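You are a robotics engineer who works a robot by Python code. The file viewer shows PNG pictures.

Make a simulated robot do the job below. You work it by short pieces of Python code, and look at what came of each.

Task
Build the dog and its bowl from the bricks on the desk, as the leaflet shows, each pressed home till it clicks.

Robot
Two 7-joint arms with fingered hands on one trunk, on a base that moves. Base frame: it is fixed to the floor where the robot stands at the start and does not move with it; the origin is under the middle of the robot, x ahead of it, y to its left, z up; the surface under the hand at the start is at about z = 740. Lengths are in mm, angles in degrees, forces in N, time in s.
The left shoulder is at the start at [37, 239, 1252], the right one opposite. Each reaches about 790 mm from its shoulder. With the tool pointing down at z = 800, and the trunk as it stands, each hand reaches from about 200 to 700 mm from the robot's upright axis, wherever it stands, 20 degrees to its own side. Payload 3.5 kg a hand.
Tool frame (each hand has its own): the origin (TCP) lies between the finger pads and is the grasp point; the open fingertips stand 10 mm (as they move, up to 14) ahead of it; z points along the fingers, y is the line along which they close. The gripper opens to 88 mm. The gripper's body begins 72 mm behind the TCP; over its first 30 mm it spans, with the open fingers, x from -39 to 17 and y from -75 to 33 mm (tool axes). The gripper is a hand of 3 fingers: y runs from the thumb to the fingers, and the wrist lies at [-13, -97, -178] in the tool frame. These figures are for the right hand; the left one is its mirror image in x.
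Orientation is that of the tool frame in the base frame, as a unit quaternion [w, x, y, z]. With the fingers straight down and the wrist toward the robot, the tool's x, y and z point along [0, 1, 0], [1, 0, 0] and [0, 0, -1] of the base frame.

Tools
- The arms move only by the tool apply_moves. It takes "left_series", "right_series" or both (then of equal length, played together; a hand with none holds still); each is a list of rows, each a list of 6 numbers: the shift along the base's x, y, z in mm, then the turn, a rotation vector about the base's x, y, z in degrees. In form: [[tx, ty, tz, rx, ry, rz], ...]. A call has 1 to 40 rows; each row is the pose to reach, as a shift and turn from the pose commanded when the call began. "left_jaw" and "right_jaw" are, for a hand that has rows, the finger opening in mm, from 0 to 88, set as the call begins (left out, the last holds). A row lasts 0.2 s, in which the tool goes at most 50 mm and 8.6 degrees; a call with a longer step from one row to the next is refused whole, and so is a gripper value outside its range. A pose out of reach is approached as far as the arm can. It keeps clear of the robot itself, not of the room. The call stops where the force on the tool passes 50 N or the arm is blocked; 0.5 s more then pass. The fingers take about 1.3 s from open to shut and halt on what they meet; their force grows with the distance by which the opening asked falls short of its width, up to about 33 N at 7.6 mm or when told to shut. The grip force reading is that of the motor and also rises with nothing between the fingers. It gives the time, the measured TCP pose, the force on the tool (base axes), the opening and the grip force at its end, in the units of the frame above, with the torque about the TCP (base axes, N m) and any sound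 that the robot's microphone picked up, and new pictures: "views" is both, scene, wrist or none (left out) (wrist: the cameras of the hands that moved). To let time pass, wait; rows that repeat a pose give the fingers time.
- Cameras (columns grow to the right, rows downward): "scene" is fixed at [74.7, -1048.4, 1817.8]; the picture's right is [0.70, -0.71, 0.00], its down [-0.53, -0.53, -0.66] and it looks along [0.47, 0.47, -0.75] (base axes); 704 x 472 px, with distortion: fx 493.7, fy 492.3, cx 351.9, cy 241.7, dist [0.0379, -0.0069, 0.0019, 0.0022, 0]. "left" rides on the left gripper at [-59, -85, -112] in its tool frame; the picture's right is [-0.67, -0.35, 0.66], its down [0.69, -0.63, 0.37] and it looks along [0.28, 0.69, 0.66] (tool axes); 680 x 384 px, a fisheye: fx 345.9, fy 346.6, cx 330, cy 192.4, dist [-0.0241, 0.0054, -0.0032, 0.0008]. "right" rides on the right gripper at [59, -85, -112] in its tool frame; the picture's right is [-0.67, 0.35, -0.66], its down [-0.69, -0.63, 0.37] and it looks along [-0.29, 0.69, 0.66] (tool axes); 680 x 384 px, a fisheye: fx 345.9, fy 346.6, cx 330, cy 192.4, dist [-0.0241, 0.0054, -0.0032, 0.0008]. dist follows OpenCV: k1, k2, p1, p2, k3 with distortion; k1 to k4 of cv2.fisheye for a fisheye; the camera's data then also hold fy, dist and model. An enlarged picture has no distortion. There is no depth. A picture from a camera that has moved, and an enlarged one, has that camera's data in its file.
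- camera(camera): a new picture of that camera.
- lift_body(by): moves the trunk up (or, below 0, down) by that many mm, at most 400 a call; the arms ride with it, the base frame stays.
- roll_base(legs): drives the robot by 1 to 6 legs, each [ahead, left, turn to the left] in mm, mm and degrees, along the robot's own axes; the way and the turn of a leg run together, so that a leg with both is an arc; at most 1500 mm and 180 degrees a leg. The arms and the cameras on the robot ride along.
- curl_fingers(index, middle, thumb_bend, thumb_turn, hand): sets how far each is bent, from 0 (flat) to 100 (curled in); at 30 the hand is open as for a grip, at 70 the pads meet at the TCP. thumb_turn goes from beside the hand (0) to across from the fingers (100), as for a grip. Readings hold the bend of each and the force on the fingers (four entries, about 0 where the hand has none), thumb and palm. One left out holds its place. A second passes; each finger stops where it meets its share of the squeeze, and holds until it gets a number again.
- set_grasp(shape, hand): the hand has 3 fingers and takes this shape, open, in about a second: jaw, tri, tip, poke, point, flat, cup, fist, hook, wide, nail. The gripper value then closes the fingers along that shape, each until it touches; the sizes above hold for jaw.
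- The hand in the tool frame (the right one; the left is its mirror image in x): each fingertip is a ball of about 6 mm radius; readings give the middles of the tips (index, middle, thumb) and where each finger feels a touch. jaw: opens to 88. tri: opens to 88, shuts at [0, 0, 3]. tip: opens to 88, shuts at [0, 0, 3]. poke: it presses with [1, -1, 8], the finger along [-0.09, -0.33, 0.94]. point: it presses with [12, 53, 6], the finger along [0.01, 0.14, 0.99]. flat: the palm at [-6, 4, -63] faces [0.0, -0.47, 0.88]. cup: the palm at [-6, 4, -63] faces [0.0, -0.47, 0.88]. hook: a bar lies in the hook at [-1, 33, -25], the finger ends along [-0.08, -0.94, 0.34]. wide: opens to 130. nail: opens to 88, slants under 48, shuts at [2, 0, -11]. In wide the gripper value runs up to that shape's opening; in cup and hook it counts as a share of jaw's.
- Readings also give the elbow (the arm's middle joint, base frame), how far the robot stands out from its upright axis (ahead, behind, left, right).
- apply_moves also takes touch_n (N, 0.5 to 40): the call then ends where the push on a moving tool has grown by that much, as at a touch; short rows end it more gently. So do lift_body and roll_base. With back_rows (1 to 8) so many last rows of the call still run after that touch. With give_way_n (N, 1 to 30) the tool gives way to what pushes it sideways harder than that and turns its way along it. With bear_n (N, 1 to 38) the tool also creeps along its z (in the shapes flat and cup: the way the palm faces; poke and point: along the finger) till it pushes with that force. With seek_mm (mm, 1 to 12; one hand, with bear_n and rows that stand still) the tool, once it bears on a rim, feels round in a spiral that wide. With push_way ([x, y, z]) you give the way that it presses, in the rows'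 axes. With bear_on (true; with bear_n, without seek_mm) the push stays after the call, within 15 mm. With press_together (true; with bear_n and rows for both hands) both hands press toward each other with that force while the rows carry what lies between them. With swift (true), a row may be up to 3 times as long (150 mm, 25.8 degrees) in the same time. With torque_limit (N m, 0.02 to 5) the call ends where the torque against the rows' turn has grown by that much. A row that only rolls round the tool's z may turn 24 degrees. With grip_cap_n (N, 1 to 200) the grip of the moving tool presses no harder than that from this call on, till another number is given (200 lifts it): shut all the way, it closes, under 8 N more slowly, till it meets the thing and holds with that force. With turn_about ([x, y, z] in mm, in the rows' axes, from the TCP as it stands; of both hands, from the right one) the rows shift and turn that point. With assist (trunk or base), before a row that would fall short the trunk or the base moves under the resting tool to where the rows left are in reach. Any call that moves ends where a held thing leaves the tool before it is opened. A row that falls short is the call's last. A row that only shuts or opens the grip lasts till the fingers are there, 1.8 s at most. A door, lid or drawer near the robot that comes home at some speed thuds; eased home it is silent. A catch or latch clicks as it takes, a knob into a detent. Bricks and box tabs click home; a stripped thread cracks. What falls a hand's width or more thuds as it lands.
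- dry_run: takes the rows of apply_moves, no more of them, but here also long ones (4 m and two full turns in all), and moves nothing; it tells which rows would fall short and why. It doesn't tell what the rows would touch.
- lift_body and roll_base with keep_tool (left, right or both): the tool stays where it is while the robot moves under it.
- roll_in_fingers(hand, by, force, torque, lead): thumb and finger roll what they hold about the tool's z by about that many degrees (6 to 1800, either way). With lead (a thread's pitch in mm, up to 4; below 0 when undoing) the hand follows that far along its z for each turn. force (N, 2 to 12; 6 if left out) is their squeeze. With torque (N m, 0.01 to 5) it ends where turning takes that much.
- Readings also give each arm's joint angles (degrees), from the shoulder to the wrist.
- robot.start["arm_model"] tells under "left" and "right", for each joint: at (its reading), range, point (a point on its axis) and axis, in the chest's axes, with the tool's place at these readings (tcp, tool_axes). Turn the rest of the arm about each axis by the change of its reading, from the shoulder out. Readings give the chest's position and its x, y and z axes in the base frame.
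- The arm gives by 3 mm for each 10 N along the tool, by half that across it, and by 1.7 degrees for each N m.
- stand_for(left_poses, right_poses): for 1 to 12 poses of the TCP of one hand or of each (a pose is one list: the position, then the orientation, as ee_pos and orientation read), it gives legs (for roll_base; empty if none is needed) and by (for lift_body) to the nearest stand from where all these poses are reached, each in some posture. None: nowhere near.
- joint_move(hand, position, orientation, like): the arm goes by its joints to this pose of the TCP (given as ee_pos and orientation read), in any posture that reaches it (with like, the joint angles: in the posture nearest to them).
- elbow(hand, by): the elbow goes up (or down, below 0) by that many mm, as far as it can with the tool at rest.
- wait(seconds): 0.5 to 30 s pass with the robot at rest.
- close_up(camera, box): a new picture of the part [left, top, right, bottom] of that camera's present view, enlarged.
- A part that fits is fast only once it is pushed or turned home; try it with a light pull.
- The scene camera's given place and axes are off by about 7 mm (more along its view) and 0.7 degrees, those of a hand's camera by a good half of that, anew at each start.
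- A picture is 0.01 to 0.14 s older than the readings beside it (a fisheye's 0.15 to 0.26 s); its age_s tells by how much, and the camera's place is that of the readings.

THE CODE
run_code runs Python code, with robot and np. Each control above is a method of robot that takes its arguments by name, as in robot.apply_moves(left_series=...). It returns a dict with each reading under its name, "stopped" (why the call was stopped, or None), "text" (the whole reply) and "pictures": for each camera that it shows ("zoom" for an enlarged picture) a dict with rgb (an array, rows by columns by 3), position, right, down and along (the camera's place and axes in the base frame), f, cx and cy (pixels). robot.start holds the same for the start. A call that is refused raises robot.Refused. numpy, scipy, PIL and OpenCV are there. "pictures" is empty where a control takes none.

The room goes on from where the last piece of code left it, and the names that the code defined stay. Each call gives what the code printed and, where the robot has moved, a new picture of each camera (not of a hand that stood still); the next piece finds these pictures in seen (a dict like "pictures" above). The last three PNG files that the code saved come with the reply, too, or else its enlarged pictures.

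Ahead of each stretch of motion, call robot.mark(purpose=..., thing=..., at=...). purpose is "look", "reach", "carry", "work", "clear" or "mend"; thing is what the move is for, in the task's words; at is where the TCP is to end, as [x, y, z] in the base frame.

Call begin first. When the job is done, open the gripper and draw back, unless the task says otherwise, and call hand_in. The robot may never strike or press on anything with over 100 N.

Request:
begin()

```text
The code runs in /workdir/runs/start0.
time_s: 0.0
left_ee_pos: [435.3, 180.1, 1016.6]
left_orientation: [0.0, 0.707, 0.707, 0.0]
left_ft_force: [0.5, -0.4, -0.1]
left_torque: [-0.02, -0.02, 0.02]
left_grip_width: 87.8
left_grasp_force: 0.1
left_shape: jaw
left_bend: [30.0, 30.0, 30.0, 97.0]
left_finger forces: [0.0, 0.1, 0.1, 0.0, 0.0, 0.1]
left_fingertips: [[-4.8, 49.3, 2.1], [9.3, 49.8, 3.8], [0.2, -49.7, 1.2]]
left_joint angles: [40.0, 50.8, -37.8, 128.4, 72.5, -114.8, 100.5]
left_elbow: [214.4, 440.8, 1111.5]
right_ee_pos: [403.5, -204.0, 1005.9]
right_orientation: [-0.001, 0.707, 0.707, -0.001]
right_ft_force: [-0.3, -0.8, 0.5]
right_torque: [0.01, -0.02, 0.0]
right_grip_width: 87.6
right_grasp_force: 0.1
right_shape: jaw
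right_bend: [30.0, 30.0, 30.0, 97.0]
right_finger forces: [0.0, 0.0, 0.1, 0.0, 0.0, 0.0]
right_fingertips: [[5.5, 48.9, 1.6], [-9.2, 49.7, 2.6], [0.2, -49.8, 0.5]]
right_joint angles: [16.5, -8.4, 3.7, 134.0, 44.8, -140.0, 48.2]
right_elbow: [123.8, -192.8, 964.8]
trunk travel left (down, up): [-324.0, 131.0]
robot x, y, heading: [-0.9, -1.2, 0.2]
stands out: [499.0, 230.0, 513.0, 304.0]
chest position: [-13.4, 1.4, 1249.4]
chest axes: [[0.9988, 0.0, -0.0486], [0.0, 1.0, -0.0006], [0.0486, 0.0006, 0.9988]]
at 0 s; pictures: scene, right, left
```

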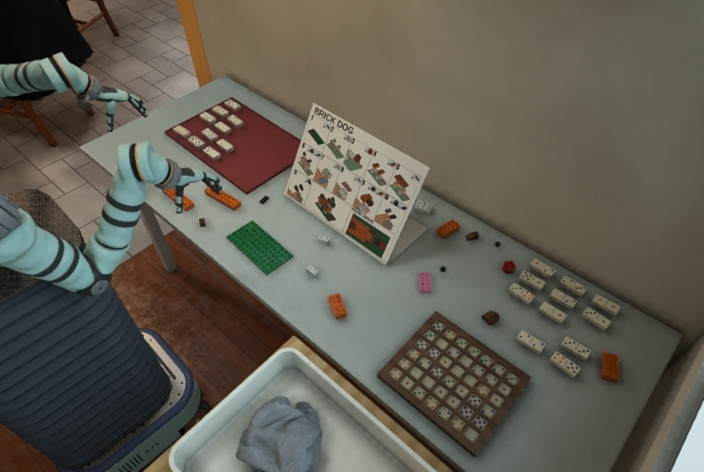

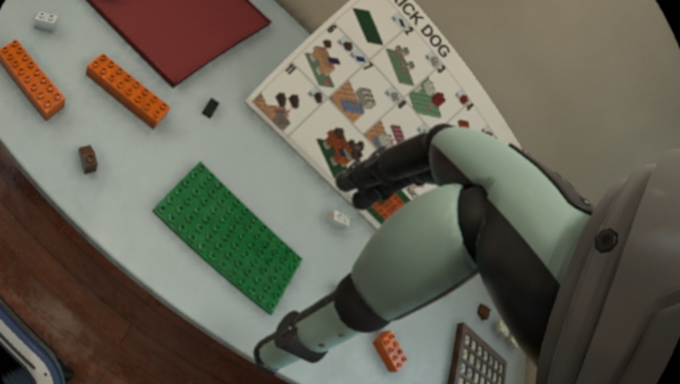

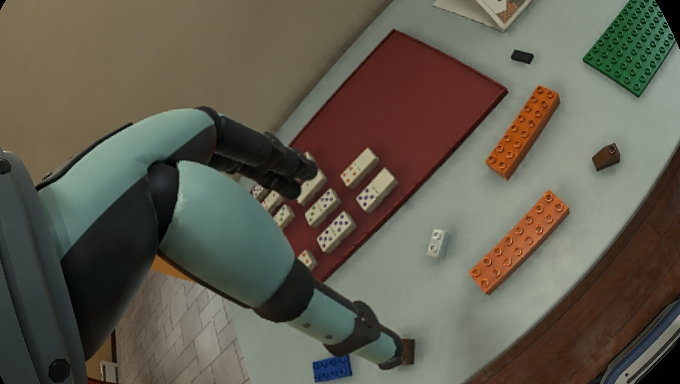

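```python
import json
print(robot.start.keys())
print(robot.start['arm_model'])
from PIL import Image
def save(p,name,scale=1):
    im=Image.fromarray(p['rgb'])
    if scale!=1: im=im.resize((int(im.width*scale),int(im.height*scale)),Image.LANCZOS)
    im.save(name)
r=robot.close_up(camera='scene',box=[280,95,440,270])
p=r['pictures']['zoom']
print({k:v for k,v in p.items() if k!='rgb'},p['rgb'].shape)
save(p,'a.png')
```

```text
dict_keys(['stopped', 'text', 'time_s', 'left_ee_pos', 'left_orientation', 'left_ft_force', 'left_torque', 'left_grip_width', 'left_grasp_force', 'left_shape', 'left_bend', 'left_finger forces', 'left_fingertips', 'left_joint angles', 'left_elbow', 'right_ee_pos', 'right_orientation', 'right_ft_force', 'right_torque', 'right_grip_width', 'right_grasp_force', 'right_shape', 'right_bend', 'right_finger forces', 'right_fingertips', 'right_joint angles', 'right_elbow', 'trunk travel left (down, up)', 'robot x, y, heading', 'stands out', 'chest position', 'chest axes', 'pictures', 'arm_model'])
{'left': {'at': [40.03, 50.82, -37.84, 128.36, 72.49, -114.78, 100.54], 'range': [[-66.0, 170.0], [-23.0, 147.0], [-147.0, 147.0], [2.0, 144.0], [-164.0, 164.0], [-164.0, 164.0], [-172.0, 172.0]], 'point': [[37.7, 172.2, 1.2], [50.5, 238.2, 5.7], [98.9, 303.1, -34.4], [235.7, 438.2, -125.5], [291.2, 363.4, -102.5], [352.0, 191.2, -35.7], [387.2, 191.3, -77.9]], 'axis': [[0.0006, -0.9552, -0.2961], [0.7646, -0.1904, 0.6157], [-0.5363, -0.7178, 0.4441], [-0.1868, -0.4121, -0.8918], [-0.3126, 0.8855, -0.3437], [-0.9741, 0.1584, -0.1612], [-0.6406, -0.0005, 0.7679]], 'slides': [False, False, False, False, False, False, False], 'tcp': [457.5, 178.7, -208.5], 'tool_axes': [[-0.0001, 1.0, 0.0006], [0.9988, 0.0001, 0.0495], [0.0495, 0.0006, -0.9988]]}, 'right': {'at':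 [16.51, -8.43, 3.71, 133.98, 44.77, -140.04, 48.23], 'range': [[-66.0, 170.0], [-23.0, 147.0], [-147.0, 147.0], [2.0, 144.0], [-164.0, 164.0], [-164.0, 164.0], [-172.0, 172.0]], 'point': [[37.7, -173.8, 1.0], [43.3, -240.9, 1.8], [66.6, -226.7, -84.3], [148.8, -192.7, -277.6], [220.6, -197.8, -214.2], [320.7, -216.3, -48.6], [355.9, -216.3, -90.8]], 'axis': [[-0.0005, -0.9555, 0.2949], [-0.9583, -0.0838, -0.2732], [0.2579, 0.1581, -0.9531], [0.0609, -0.9872, -0.1473], [0.5147, -0.0954, 0.852], [0.8164, -0.5767, 0.0293], [0.6406, 0.0005, -0.7679]], 'slides': [False, False, False, False, False, False, False], 'tcp': [426.2, -203.5, -221.4], 'tool_axes': [[-0.0001, 1.0, 0.0006], [0.9988, 0.0, 0.0494], [0.0494, 0.0006, -0.9988]]}}
{'position': array([   74.7, -1048.4,  1817.8]), 'right': array([ 0.7039, -0.7103,  0.    ]), 'down': array([-0.5321, -0.5273, -0.6625]), 'along': array([ 0.4705,  0.4663, -0.7491]), 'f': 1334.2, 'cx': 330.4, 'cy': 396.9, 'age_s': 0.112} (474, 704, 3)
at 0 s; pictures: a.png
```

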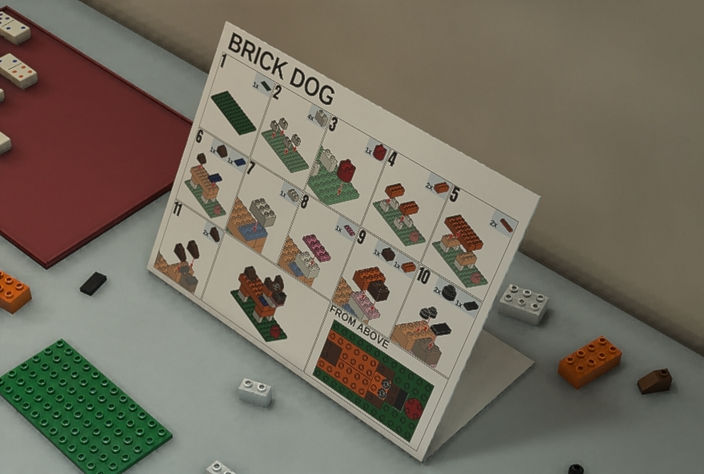

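```python
def zoom(cam,box,name=None,scale=1):
    r=robot.close_up(camera=cam,box=list(box)); p=r['pictures']['zoom']
    if name: save(p,name,scale)
    return p
z1=zoom('scene',[295,110,385,170],'a.png',2)
z2=zoom('scene',[345,140,435,200],'b.png',2)
z3=zoom('scene',[280,150,370,210],'c.png',2)
print(z1['f'],z1['rgb'].shape)
```

```text
3865.7 (474, 704, 3)
at 0 s; pictures: a.png, b.png, c.png
```

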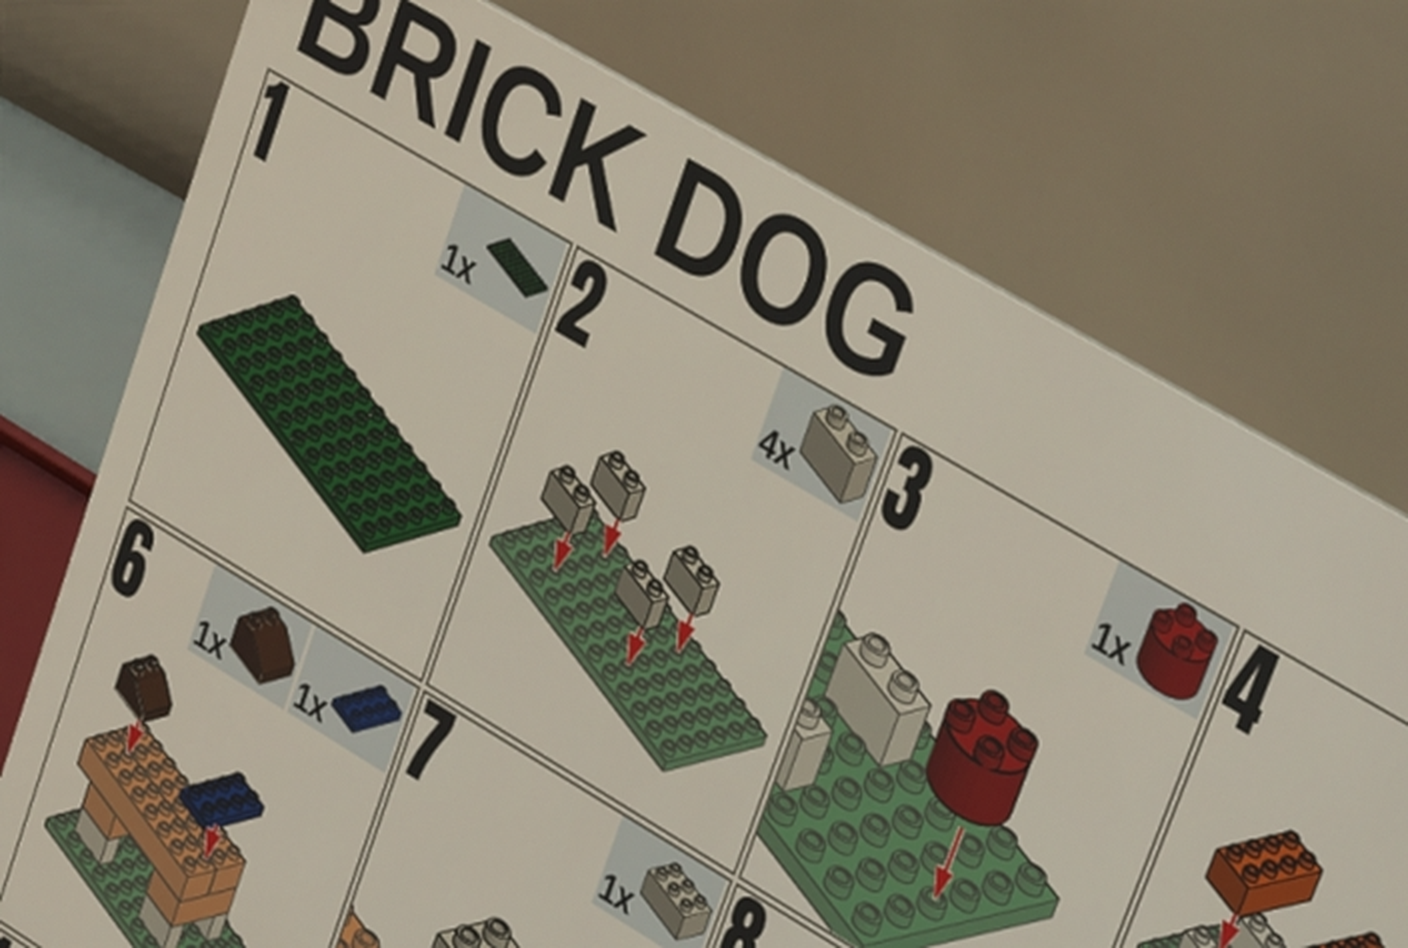

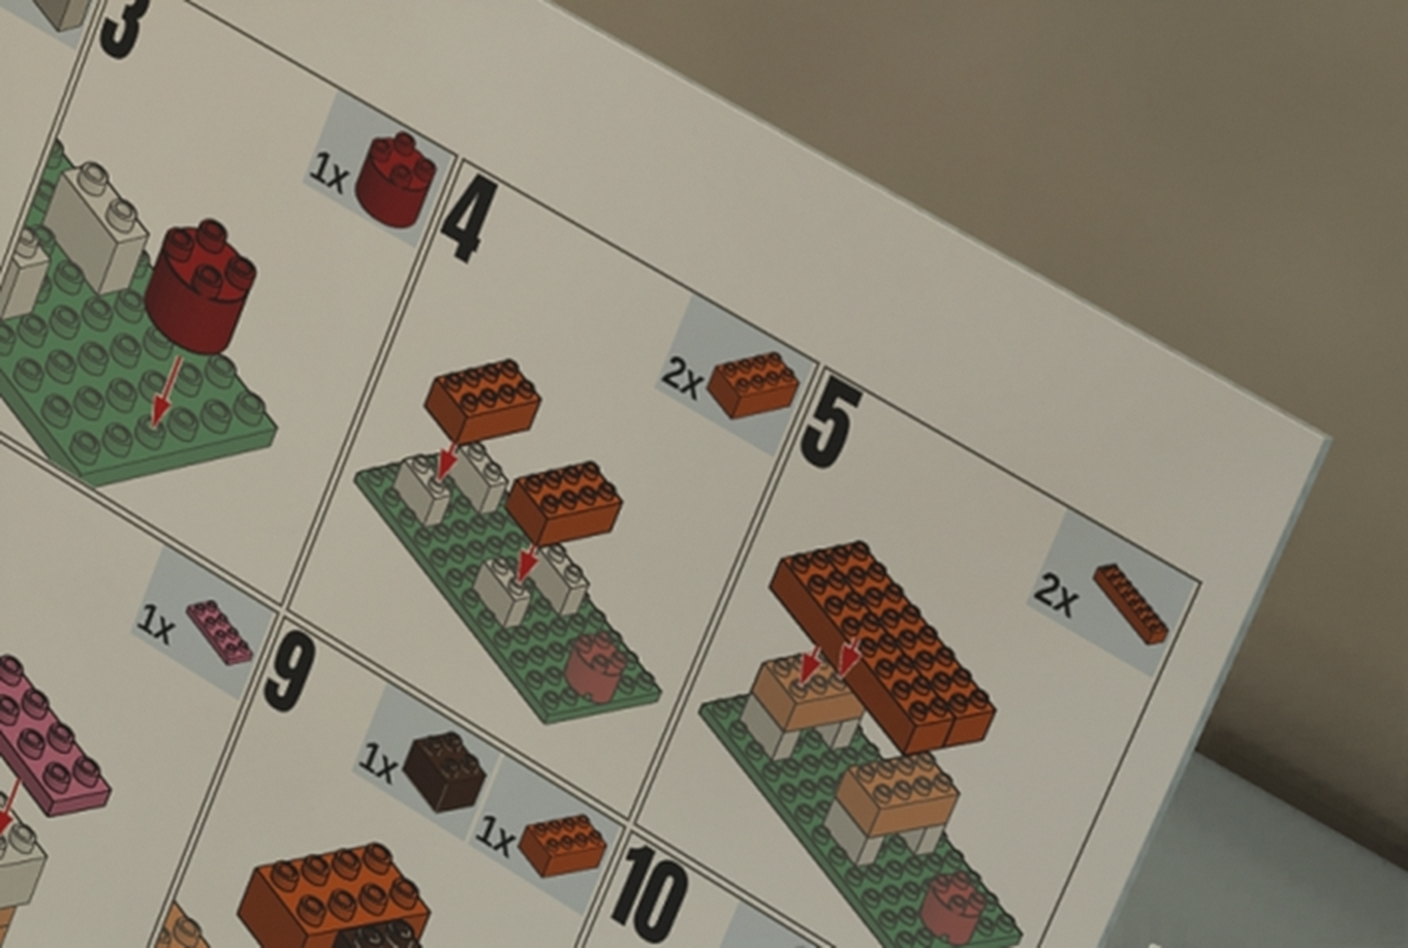

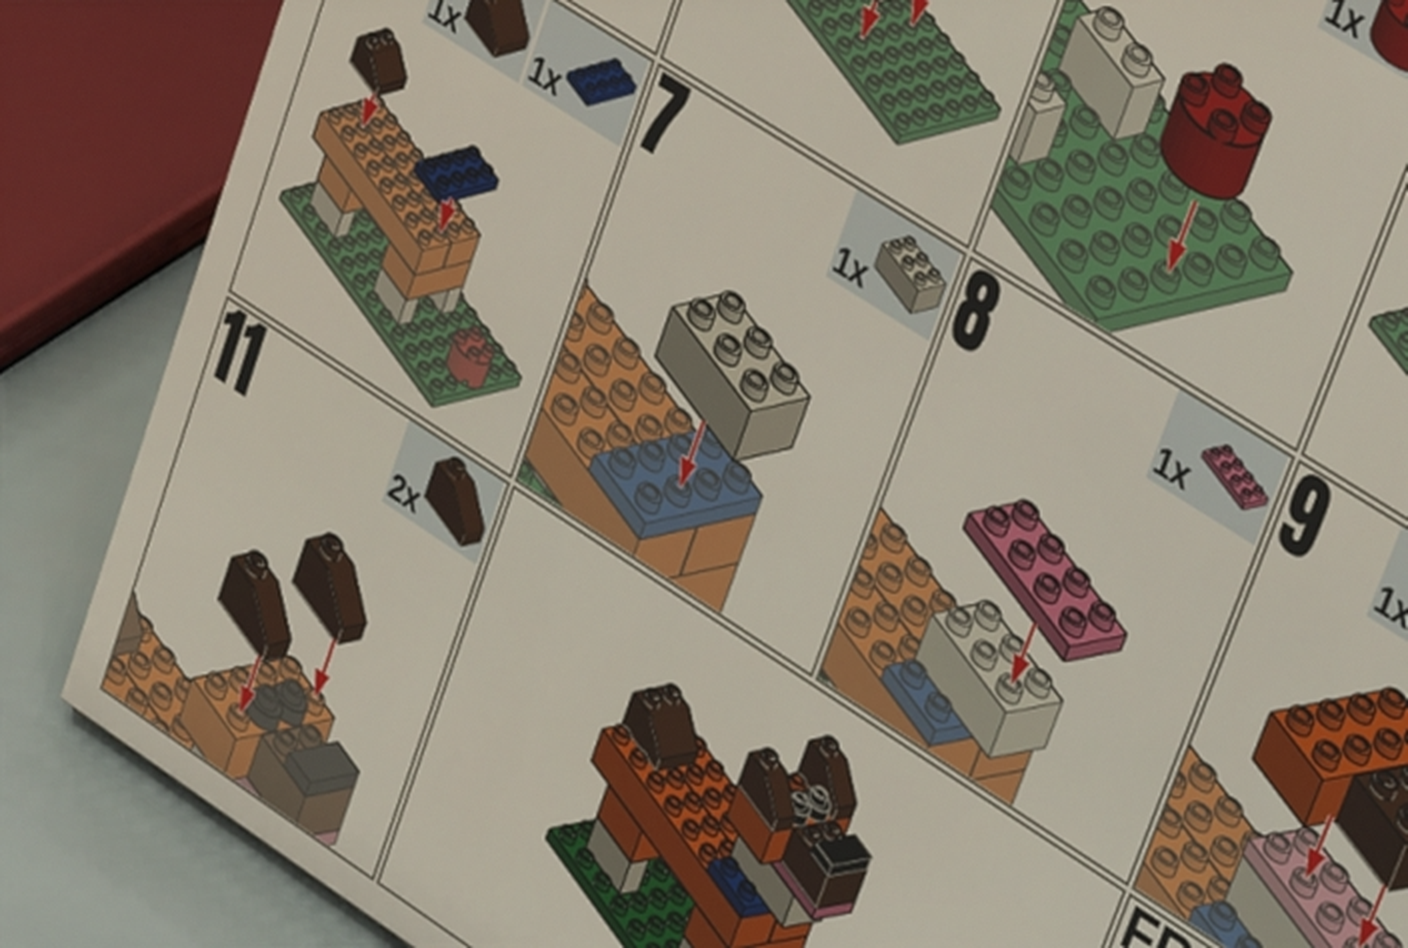

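```python
z4=zoom('scene',[335,180,425,240],'a.png',2)
z5=zoom('scene',[330,205,420,265],'b.png',2)
z6=zoom('scene',[290,180,365,230],'c.png',2)
```

```text
at 0 s; pictures: a.png, b.png, c.png
```

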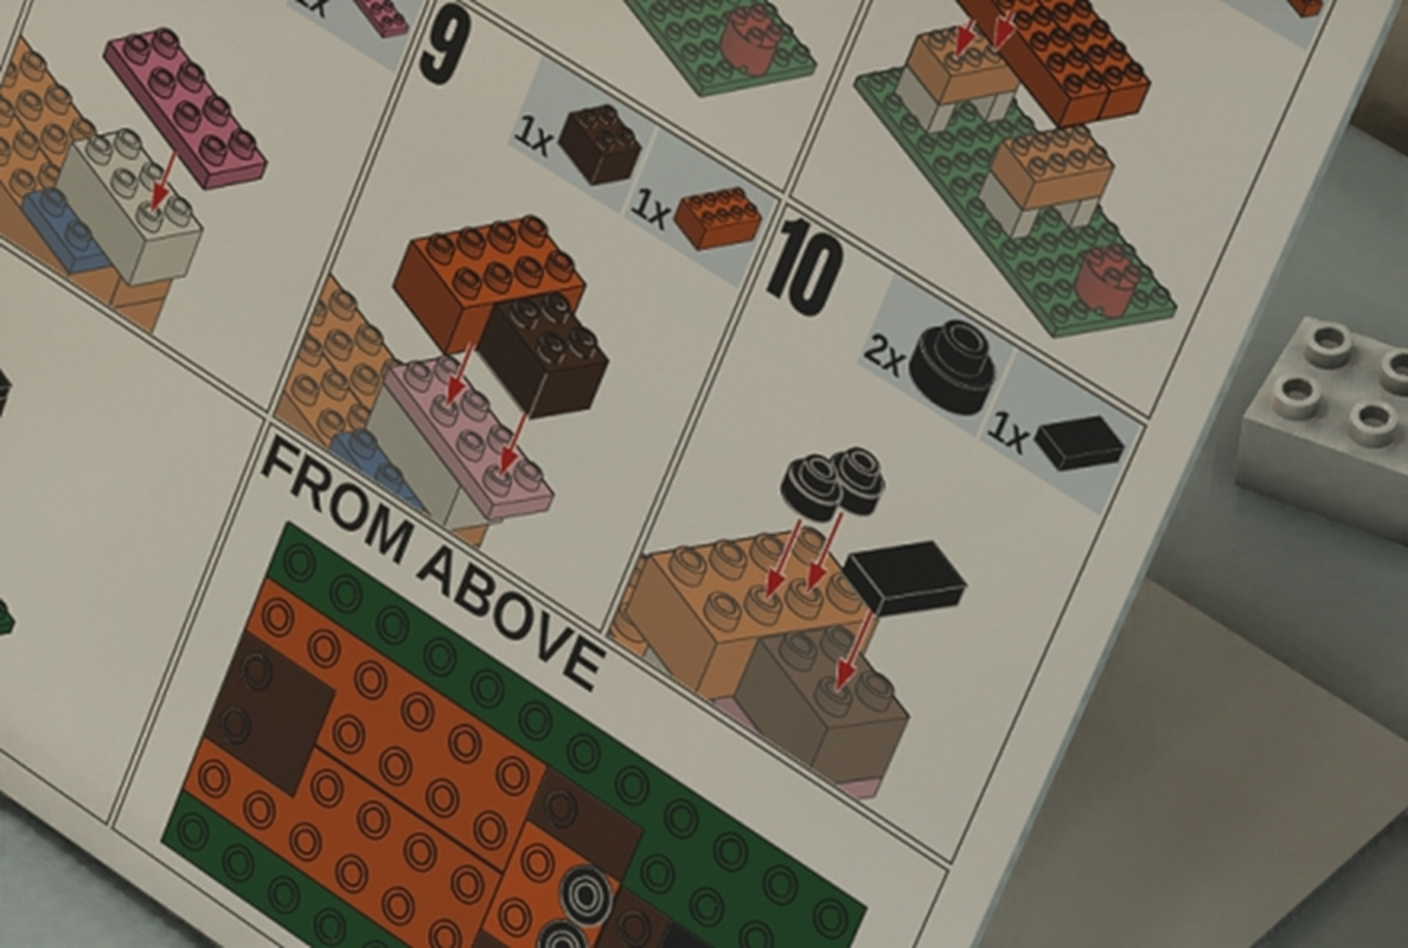

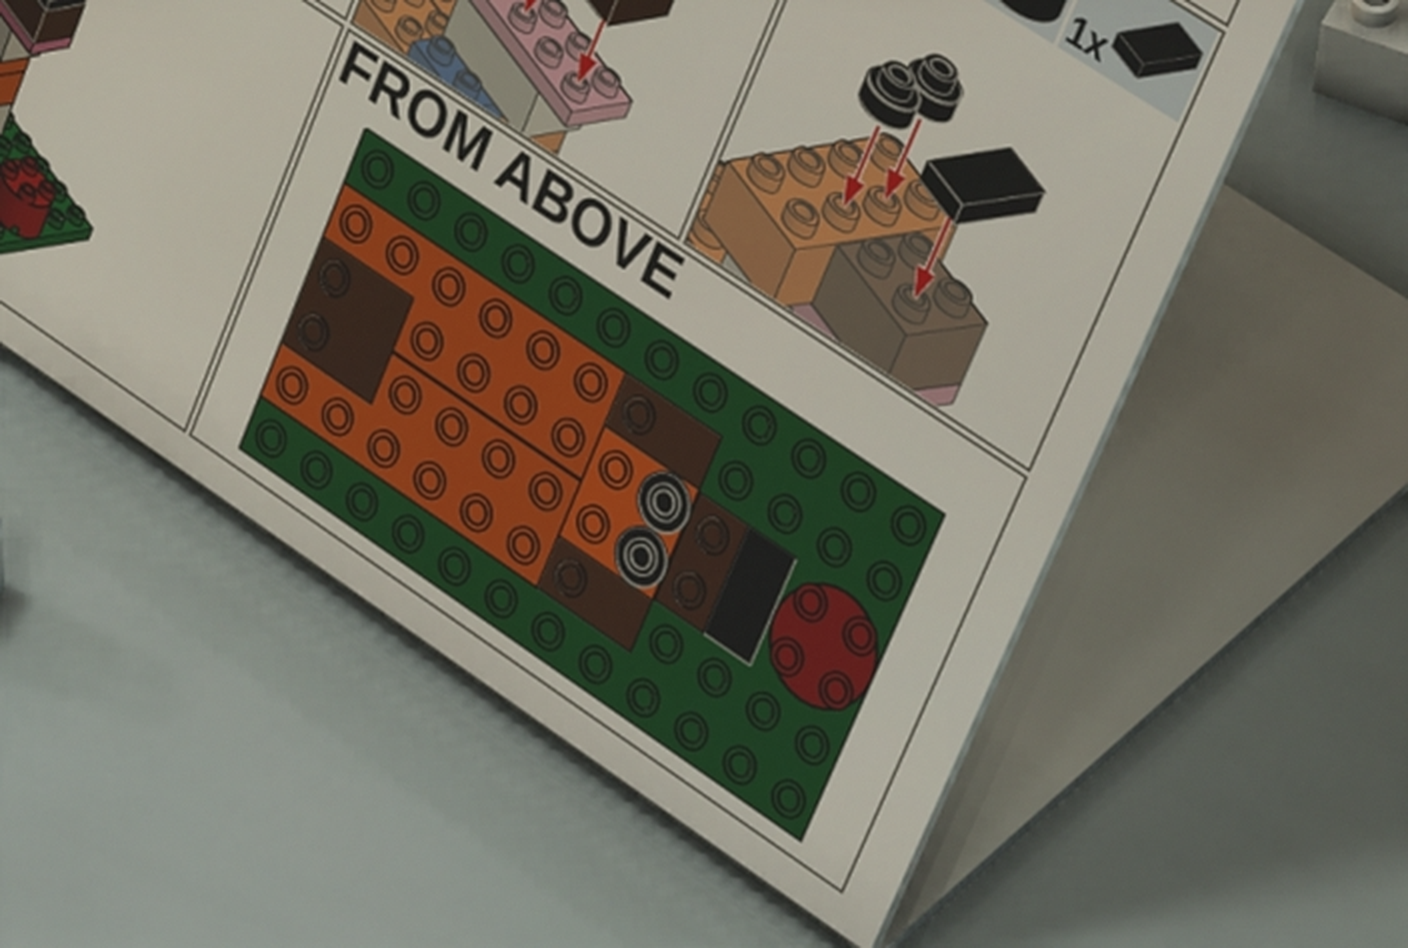

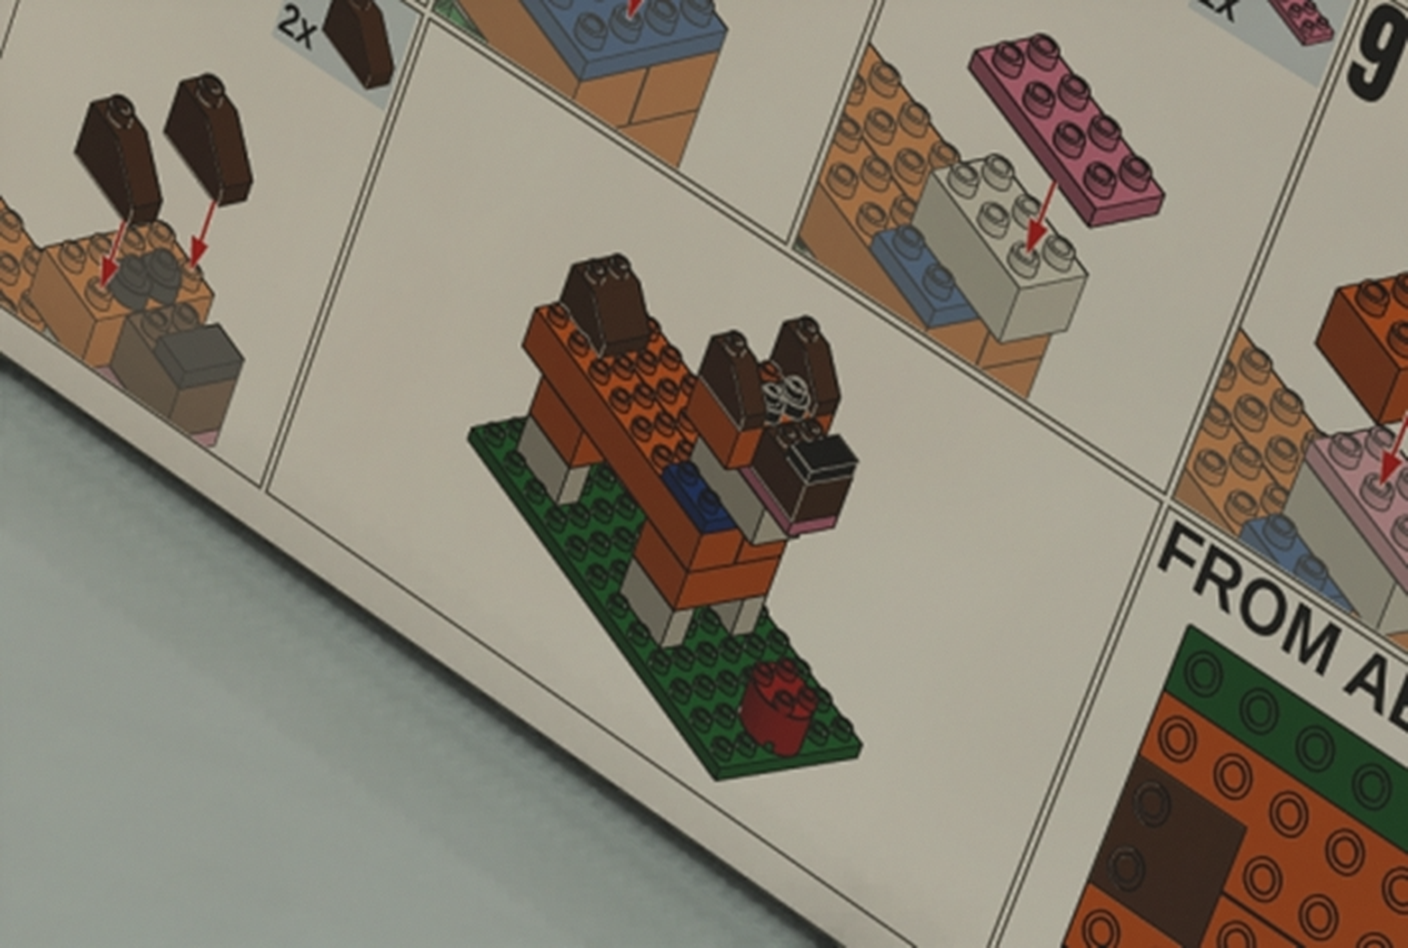

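```python
import cv2
def ray(p,u,v):
    d=p['along']+p['right']*(u-p['cx'])/p['f']+p['down']*(v-p['cy'])/p['f']
    return d
def hit(p,u,v,z):
    d=ray(p,u,v); t=(z-p['position'][2])/d[2]; return p['position']+t*d
def proj(p,X):
    X=np.asarray(X,float); d=X-p['position']
    z=d@p['along']
    return np.stack([p['cx']+p['f']*(d@p['right'])/z,p['cy']+p['f']*(d@p['down'])/z],-1)
p0=zoom('scene',[280,95,440,270])
cor=np.array([[226,21],[540,197],[424,461],[147,268]],float)
cn=(cor-[p0['cx'],p0['cy']])/p0['f']
W,H=2970,2100
Hm=cv2.getPerspectiveTransform(np.float32([[0,0],[W,0],[W,H],[0,H]]),np.float32(cn))
tiles=[]
for x in range(280,440,50):
    for y in range(95,270,35):
        tiles.append(zoom('scene',[x,y,x+72,y+48]))
acc=np.zeros((H,W,3));wt=np.zeros((H,W))
for t in tiles:
    K=np.array([[t['f'],0,t['cx']],[0,t['f'],t['cy']],[0,0,1]])
    M=K@Hm
    im=cv2.warpPerspective(t['rgb'].astype(np.float32),M,(W,H),flags=cv2.INTER_CUBIC|cv2.WARP_INVERSE_MAP)
    m=np.zeros(t['rgb'].shape[:2],np.float32);m[5:-5,5:-5]=1
    m=cv2.warpPerspective(m,M,(W,H),flags=cv2.INTER_LINEAR|cv2.WARP_INVERSE_MAP)
    acc+=im*m[...,None];wt+=m
leaf=np.clip(acc/np.maximum(wt,1e-6)[...,None]*1.3,0,255).astype(np.uint8)
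Image.fromarray(leaf).resize((1782,1260),Image.LANCZOS).save('a.png')
print(hit(p0,424,461,740),hit(p0,147,268,740))
```

```text
[ 756.93295661 -508.57343575  740.        ] [743.5499668  -81.05927793 740.        ]
at 0 s; pictures: a.png
```

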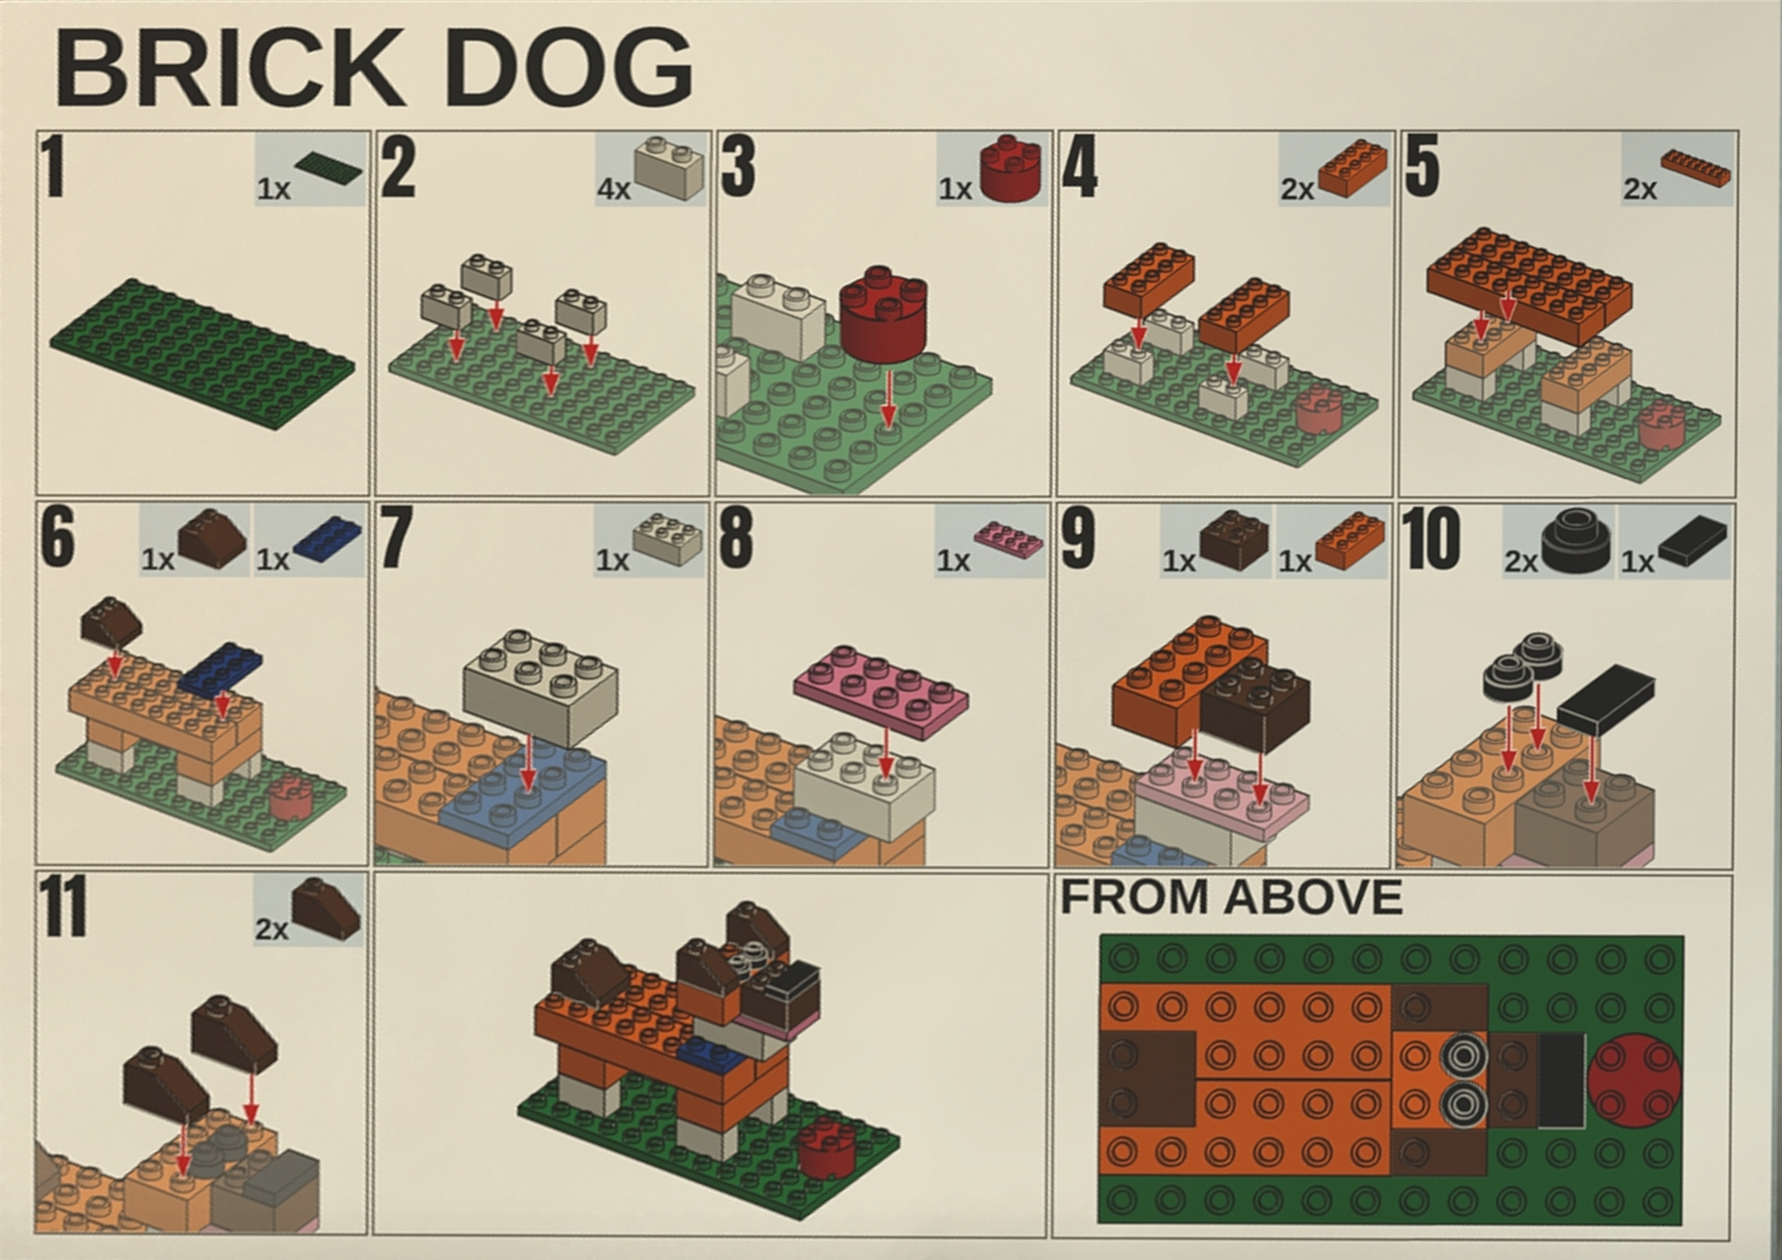

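```python
L=Image.fromarray(leaf); s=2970/1782
def crop(b,name,k=3):
    c=L.crop([int(v*s) for v in b]); c.resize((int(c.width*k),int(c.height*k)),Image.LANCZOS).save(name)
crop([375,230,715,480],'a.png',2.6)
crop([1060,210,1740,495],'b.png',1.6)
crop([500,880,920,1240],'c.png',2.2)
```

```text
at 0 s; pictures: a.png, b.png, c.png
```

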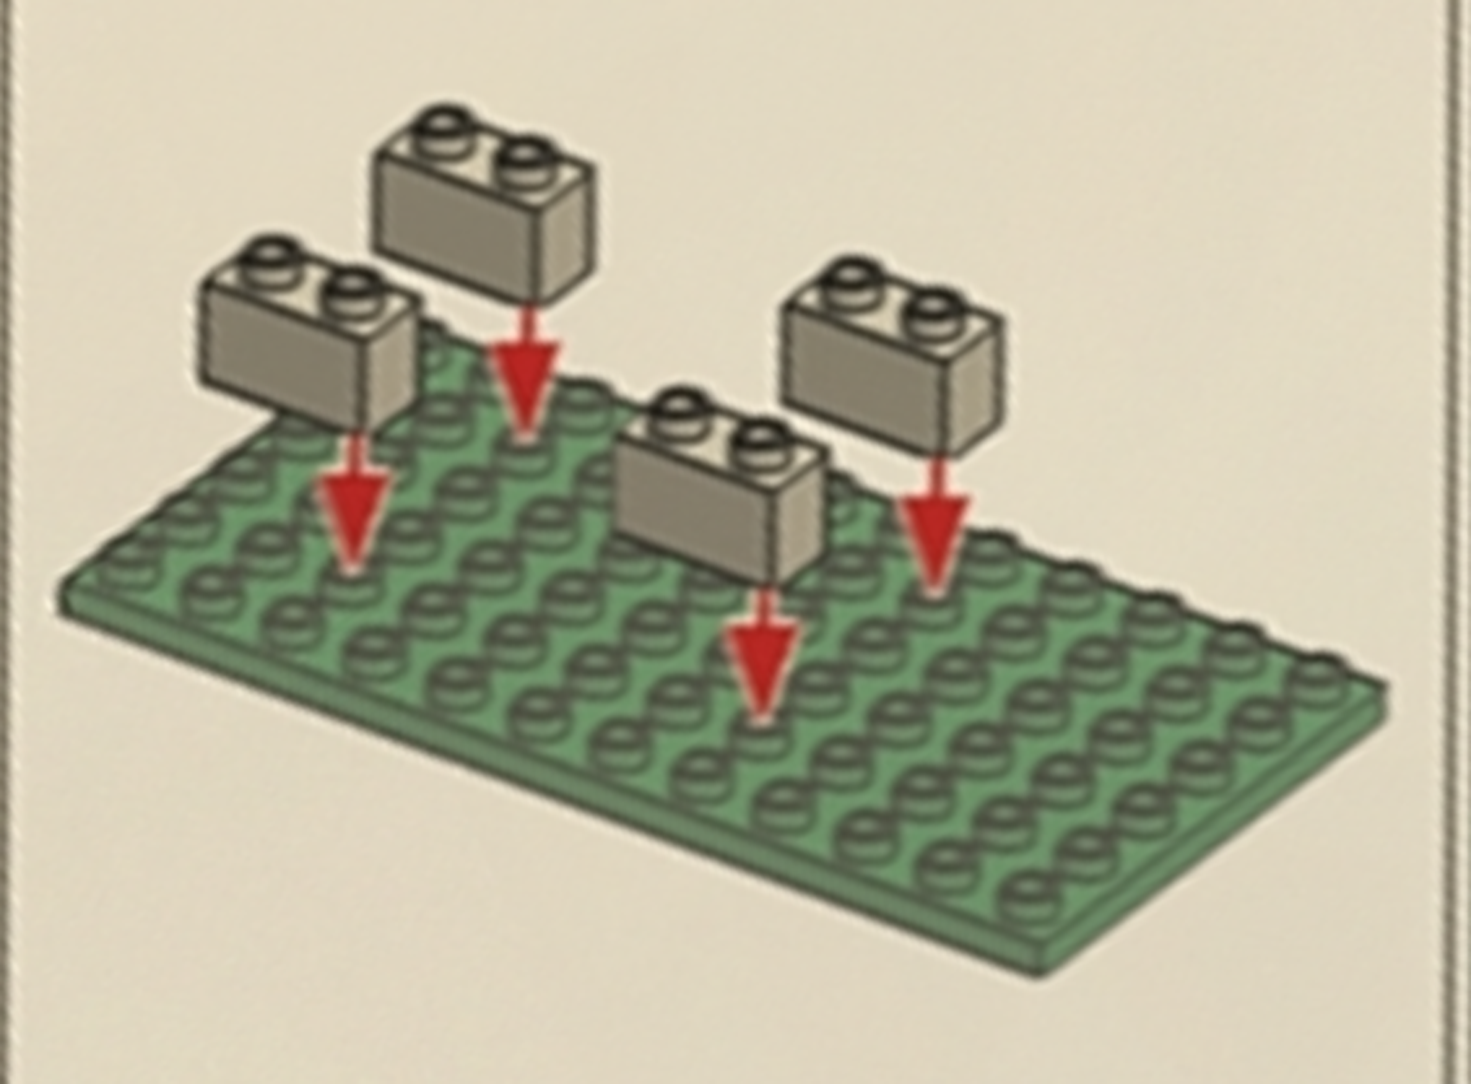

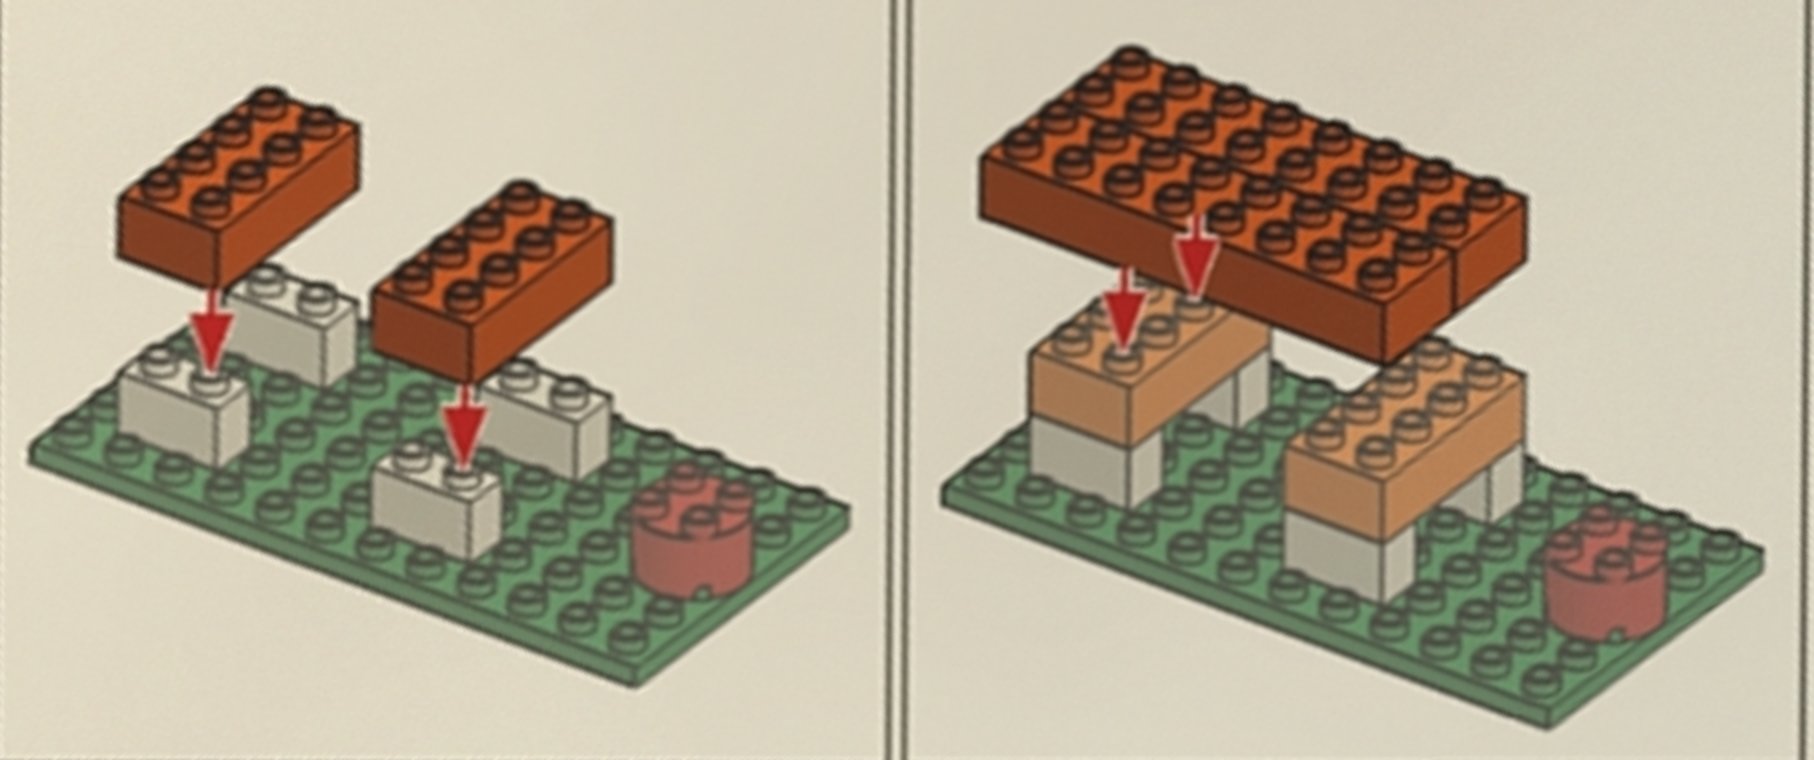

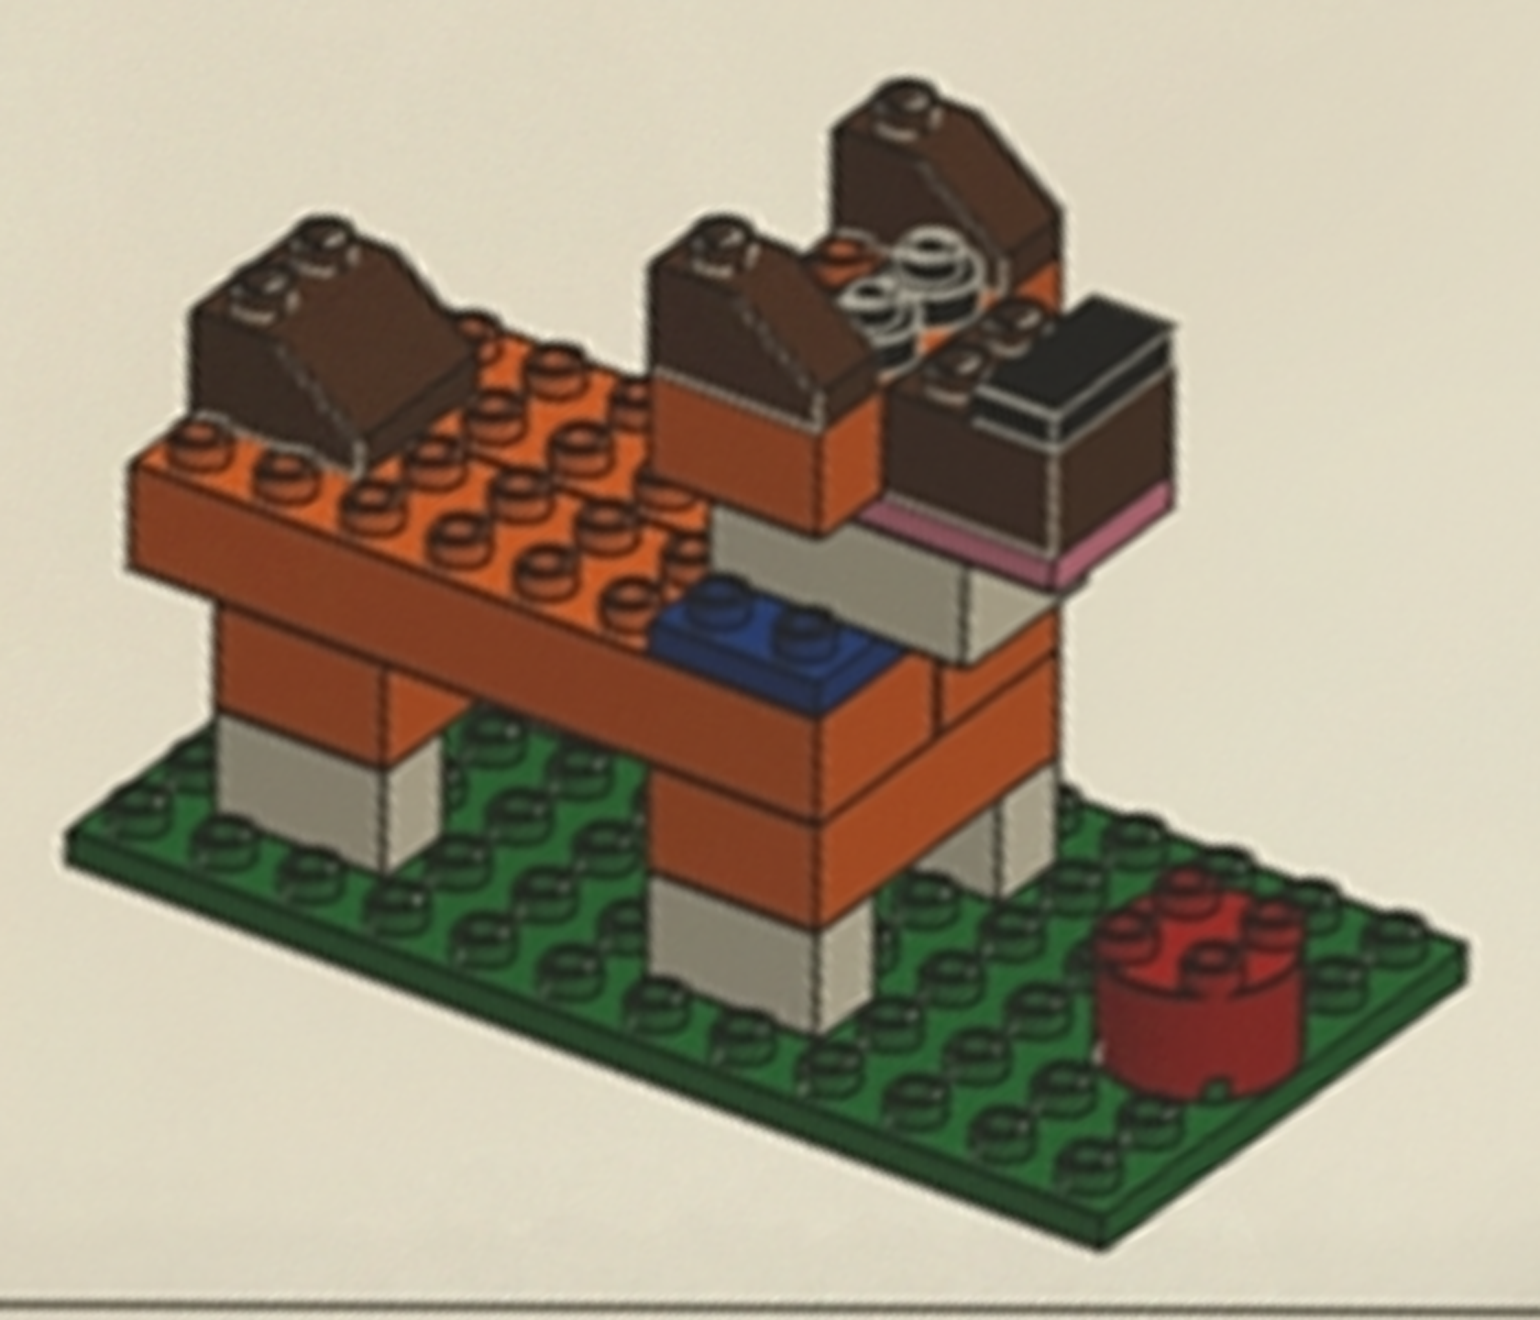

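```python
tiles=[]
for x in range(70,690,100):
    for y in range(60,470,66):
        b=[x,y,min(x+117,704),min(y+78,472)]
        try: tiles.append(zoom('scene',b))
        except Exception as e: print(b,e)
def ortho(tiles,x0,x1,y0,y1,z,res=1.0):
    # picture: up = +x, left = +y
    Wd=int((y1-y0)/res);Hd=int((x1-x0)/res)
    cc,rr=np.meshgrid(np.arange(Wd),np.arange(Hd))
    P=np.stack([x1-rr*res,y1-cc*res,np.full(cc.shape,z,float)],-1)
    acc=np.zeros((Hd,Wd,3),np.float32);wt=np.zeros((Hd,Wd),np.float32)
    for t in tiles:
        uv=proj(t,P).astype(np.float32)
        h,w=t['rgb'].shape[:2]
        m=((uv[...,0]>2)&(uv[...,0]<w-3)&(uv[...,1]>2)&(uv[...,1]<h-3)&(((P-t['position'])@t['along'])>0)).astype(np.float32)
        if m.sum()==0: continue
        im=cv2.remap(t['rgb'],uv[...,0],uv[...,1],cv2.INTER_CUBIC).astype(np.float32)
        acc+=im*m[...,None];wt+=m
    return np.clip(acc/np.maximum(wt,1e-6)[...,None],0,255).astype(np.uint8)
def grid(im,x1,y1,res,step=100,gain=1.3):
    im=np.clip(im*gain,0,255).astype(np.uint8).copy()
    Hd,Wd=im.shape[:2]
    for x in range(-2000,2000,step):
        r=int(round((x1-x)/res))
        if 0<=r<Hd:
            cv2.line(im,(0,r),(12,r),(255,255,0),1); cv2.putText(im,str(x),(14,r+4),0,0.45,(255,255,0),1)
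            for y in range(-2000,2000,step):
                c=int(round((y1-y)/res))
                if 0<=c<Wd: cv2.drawMarker(im,(c,r),(255,255,0),0,6,1)
    for y in range(-2000,2000,step):
        c=int(round((y1-y)/res))
        if 0<=c<Wd: cv2.putText(im,str(y),(c-15,14),0,0.45,(255,255,0),1)
    return im
desk_tiles=tiles
o=ortho(tiles,250,1150,-1350,650,745,1.0)
Image.fromarray(grid(o,1150,650,1.0)).save('a.png')
```

```text
at 0 s; pictures: a.png
```

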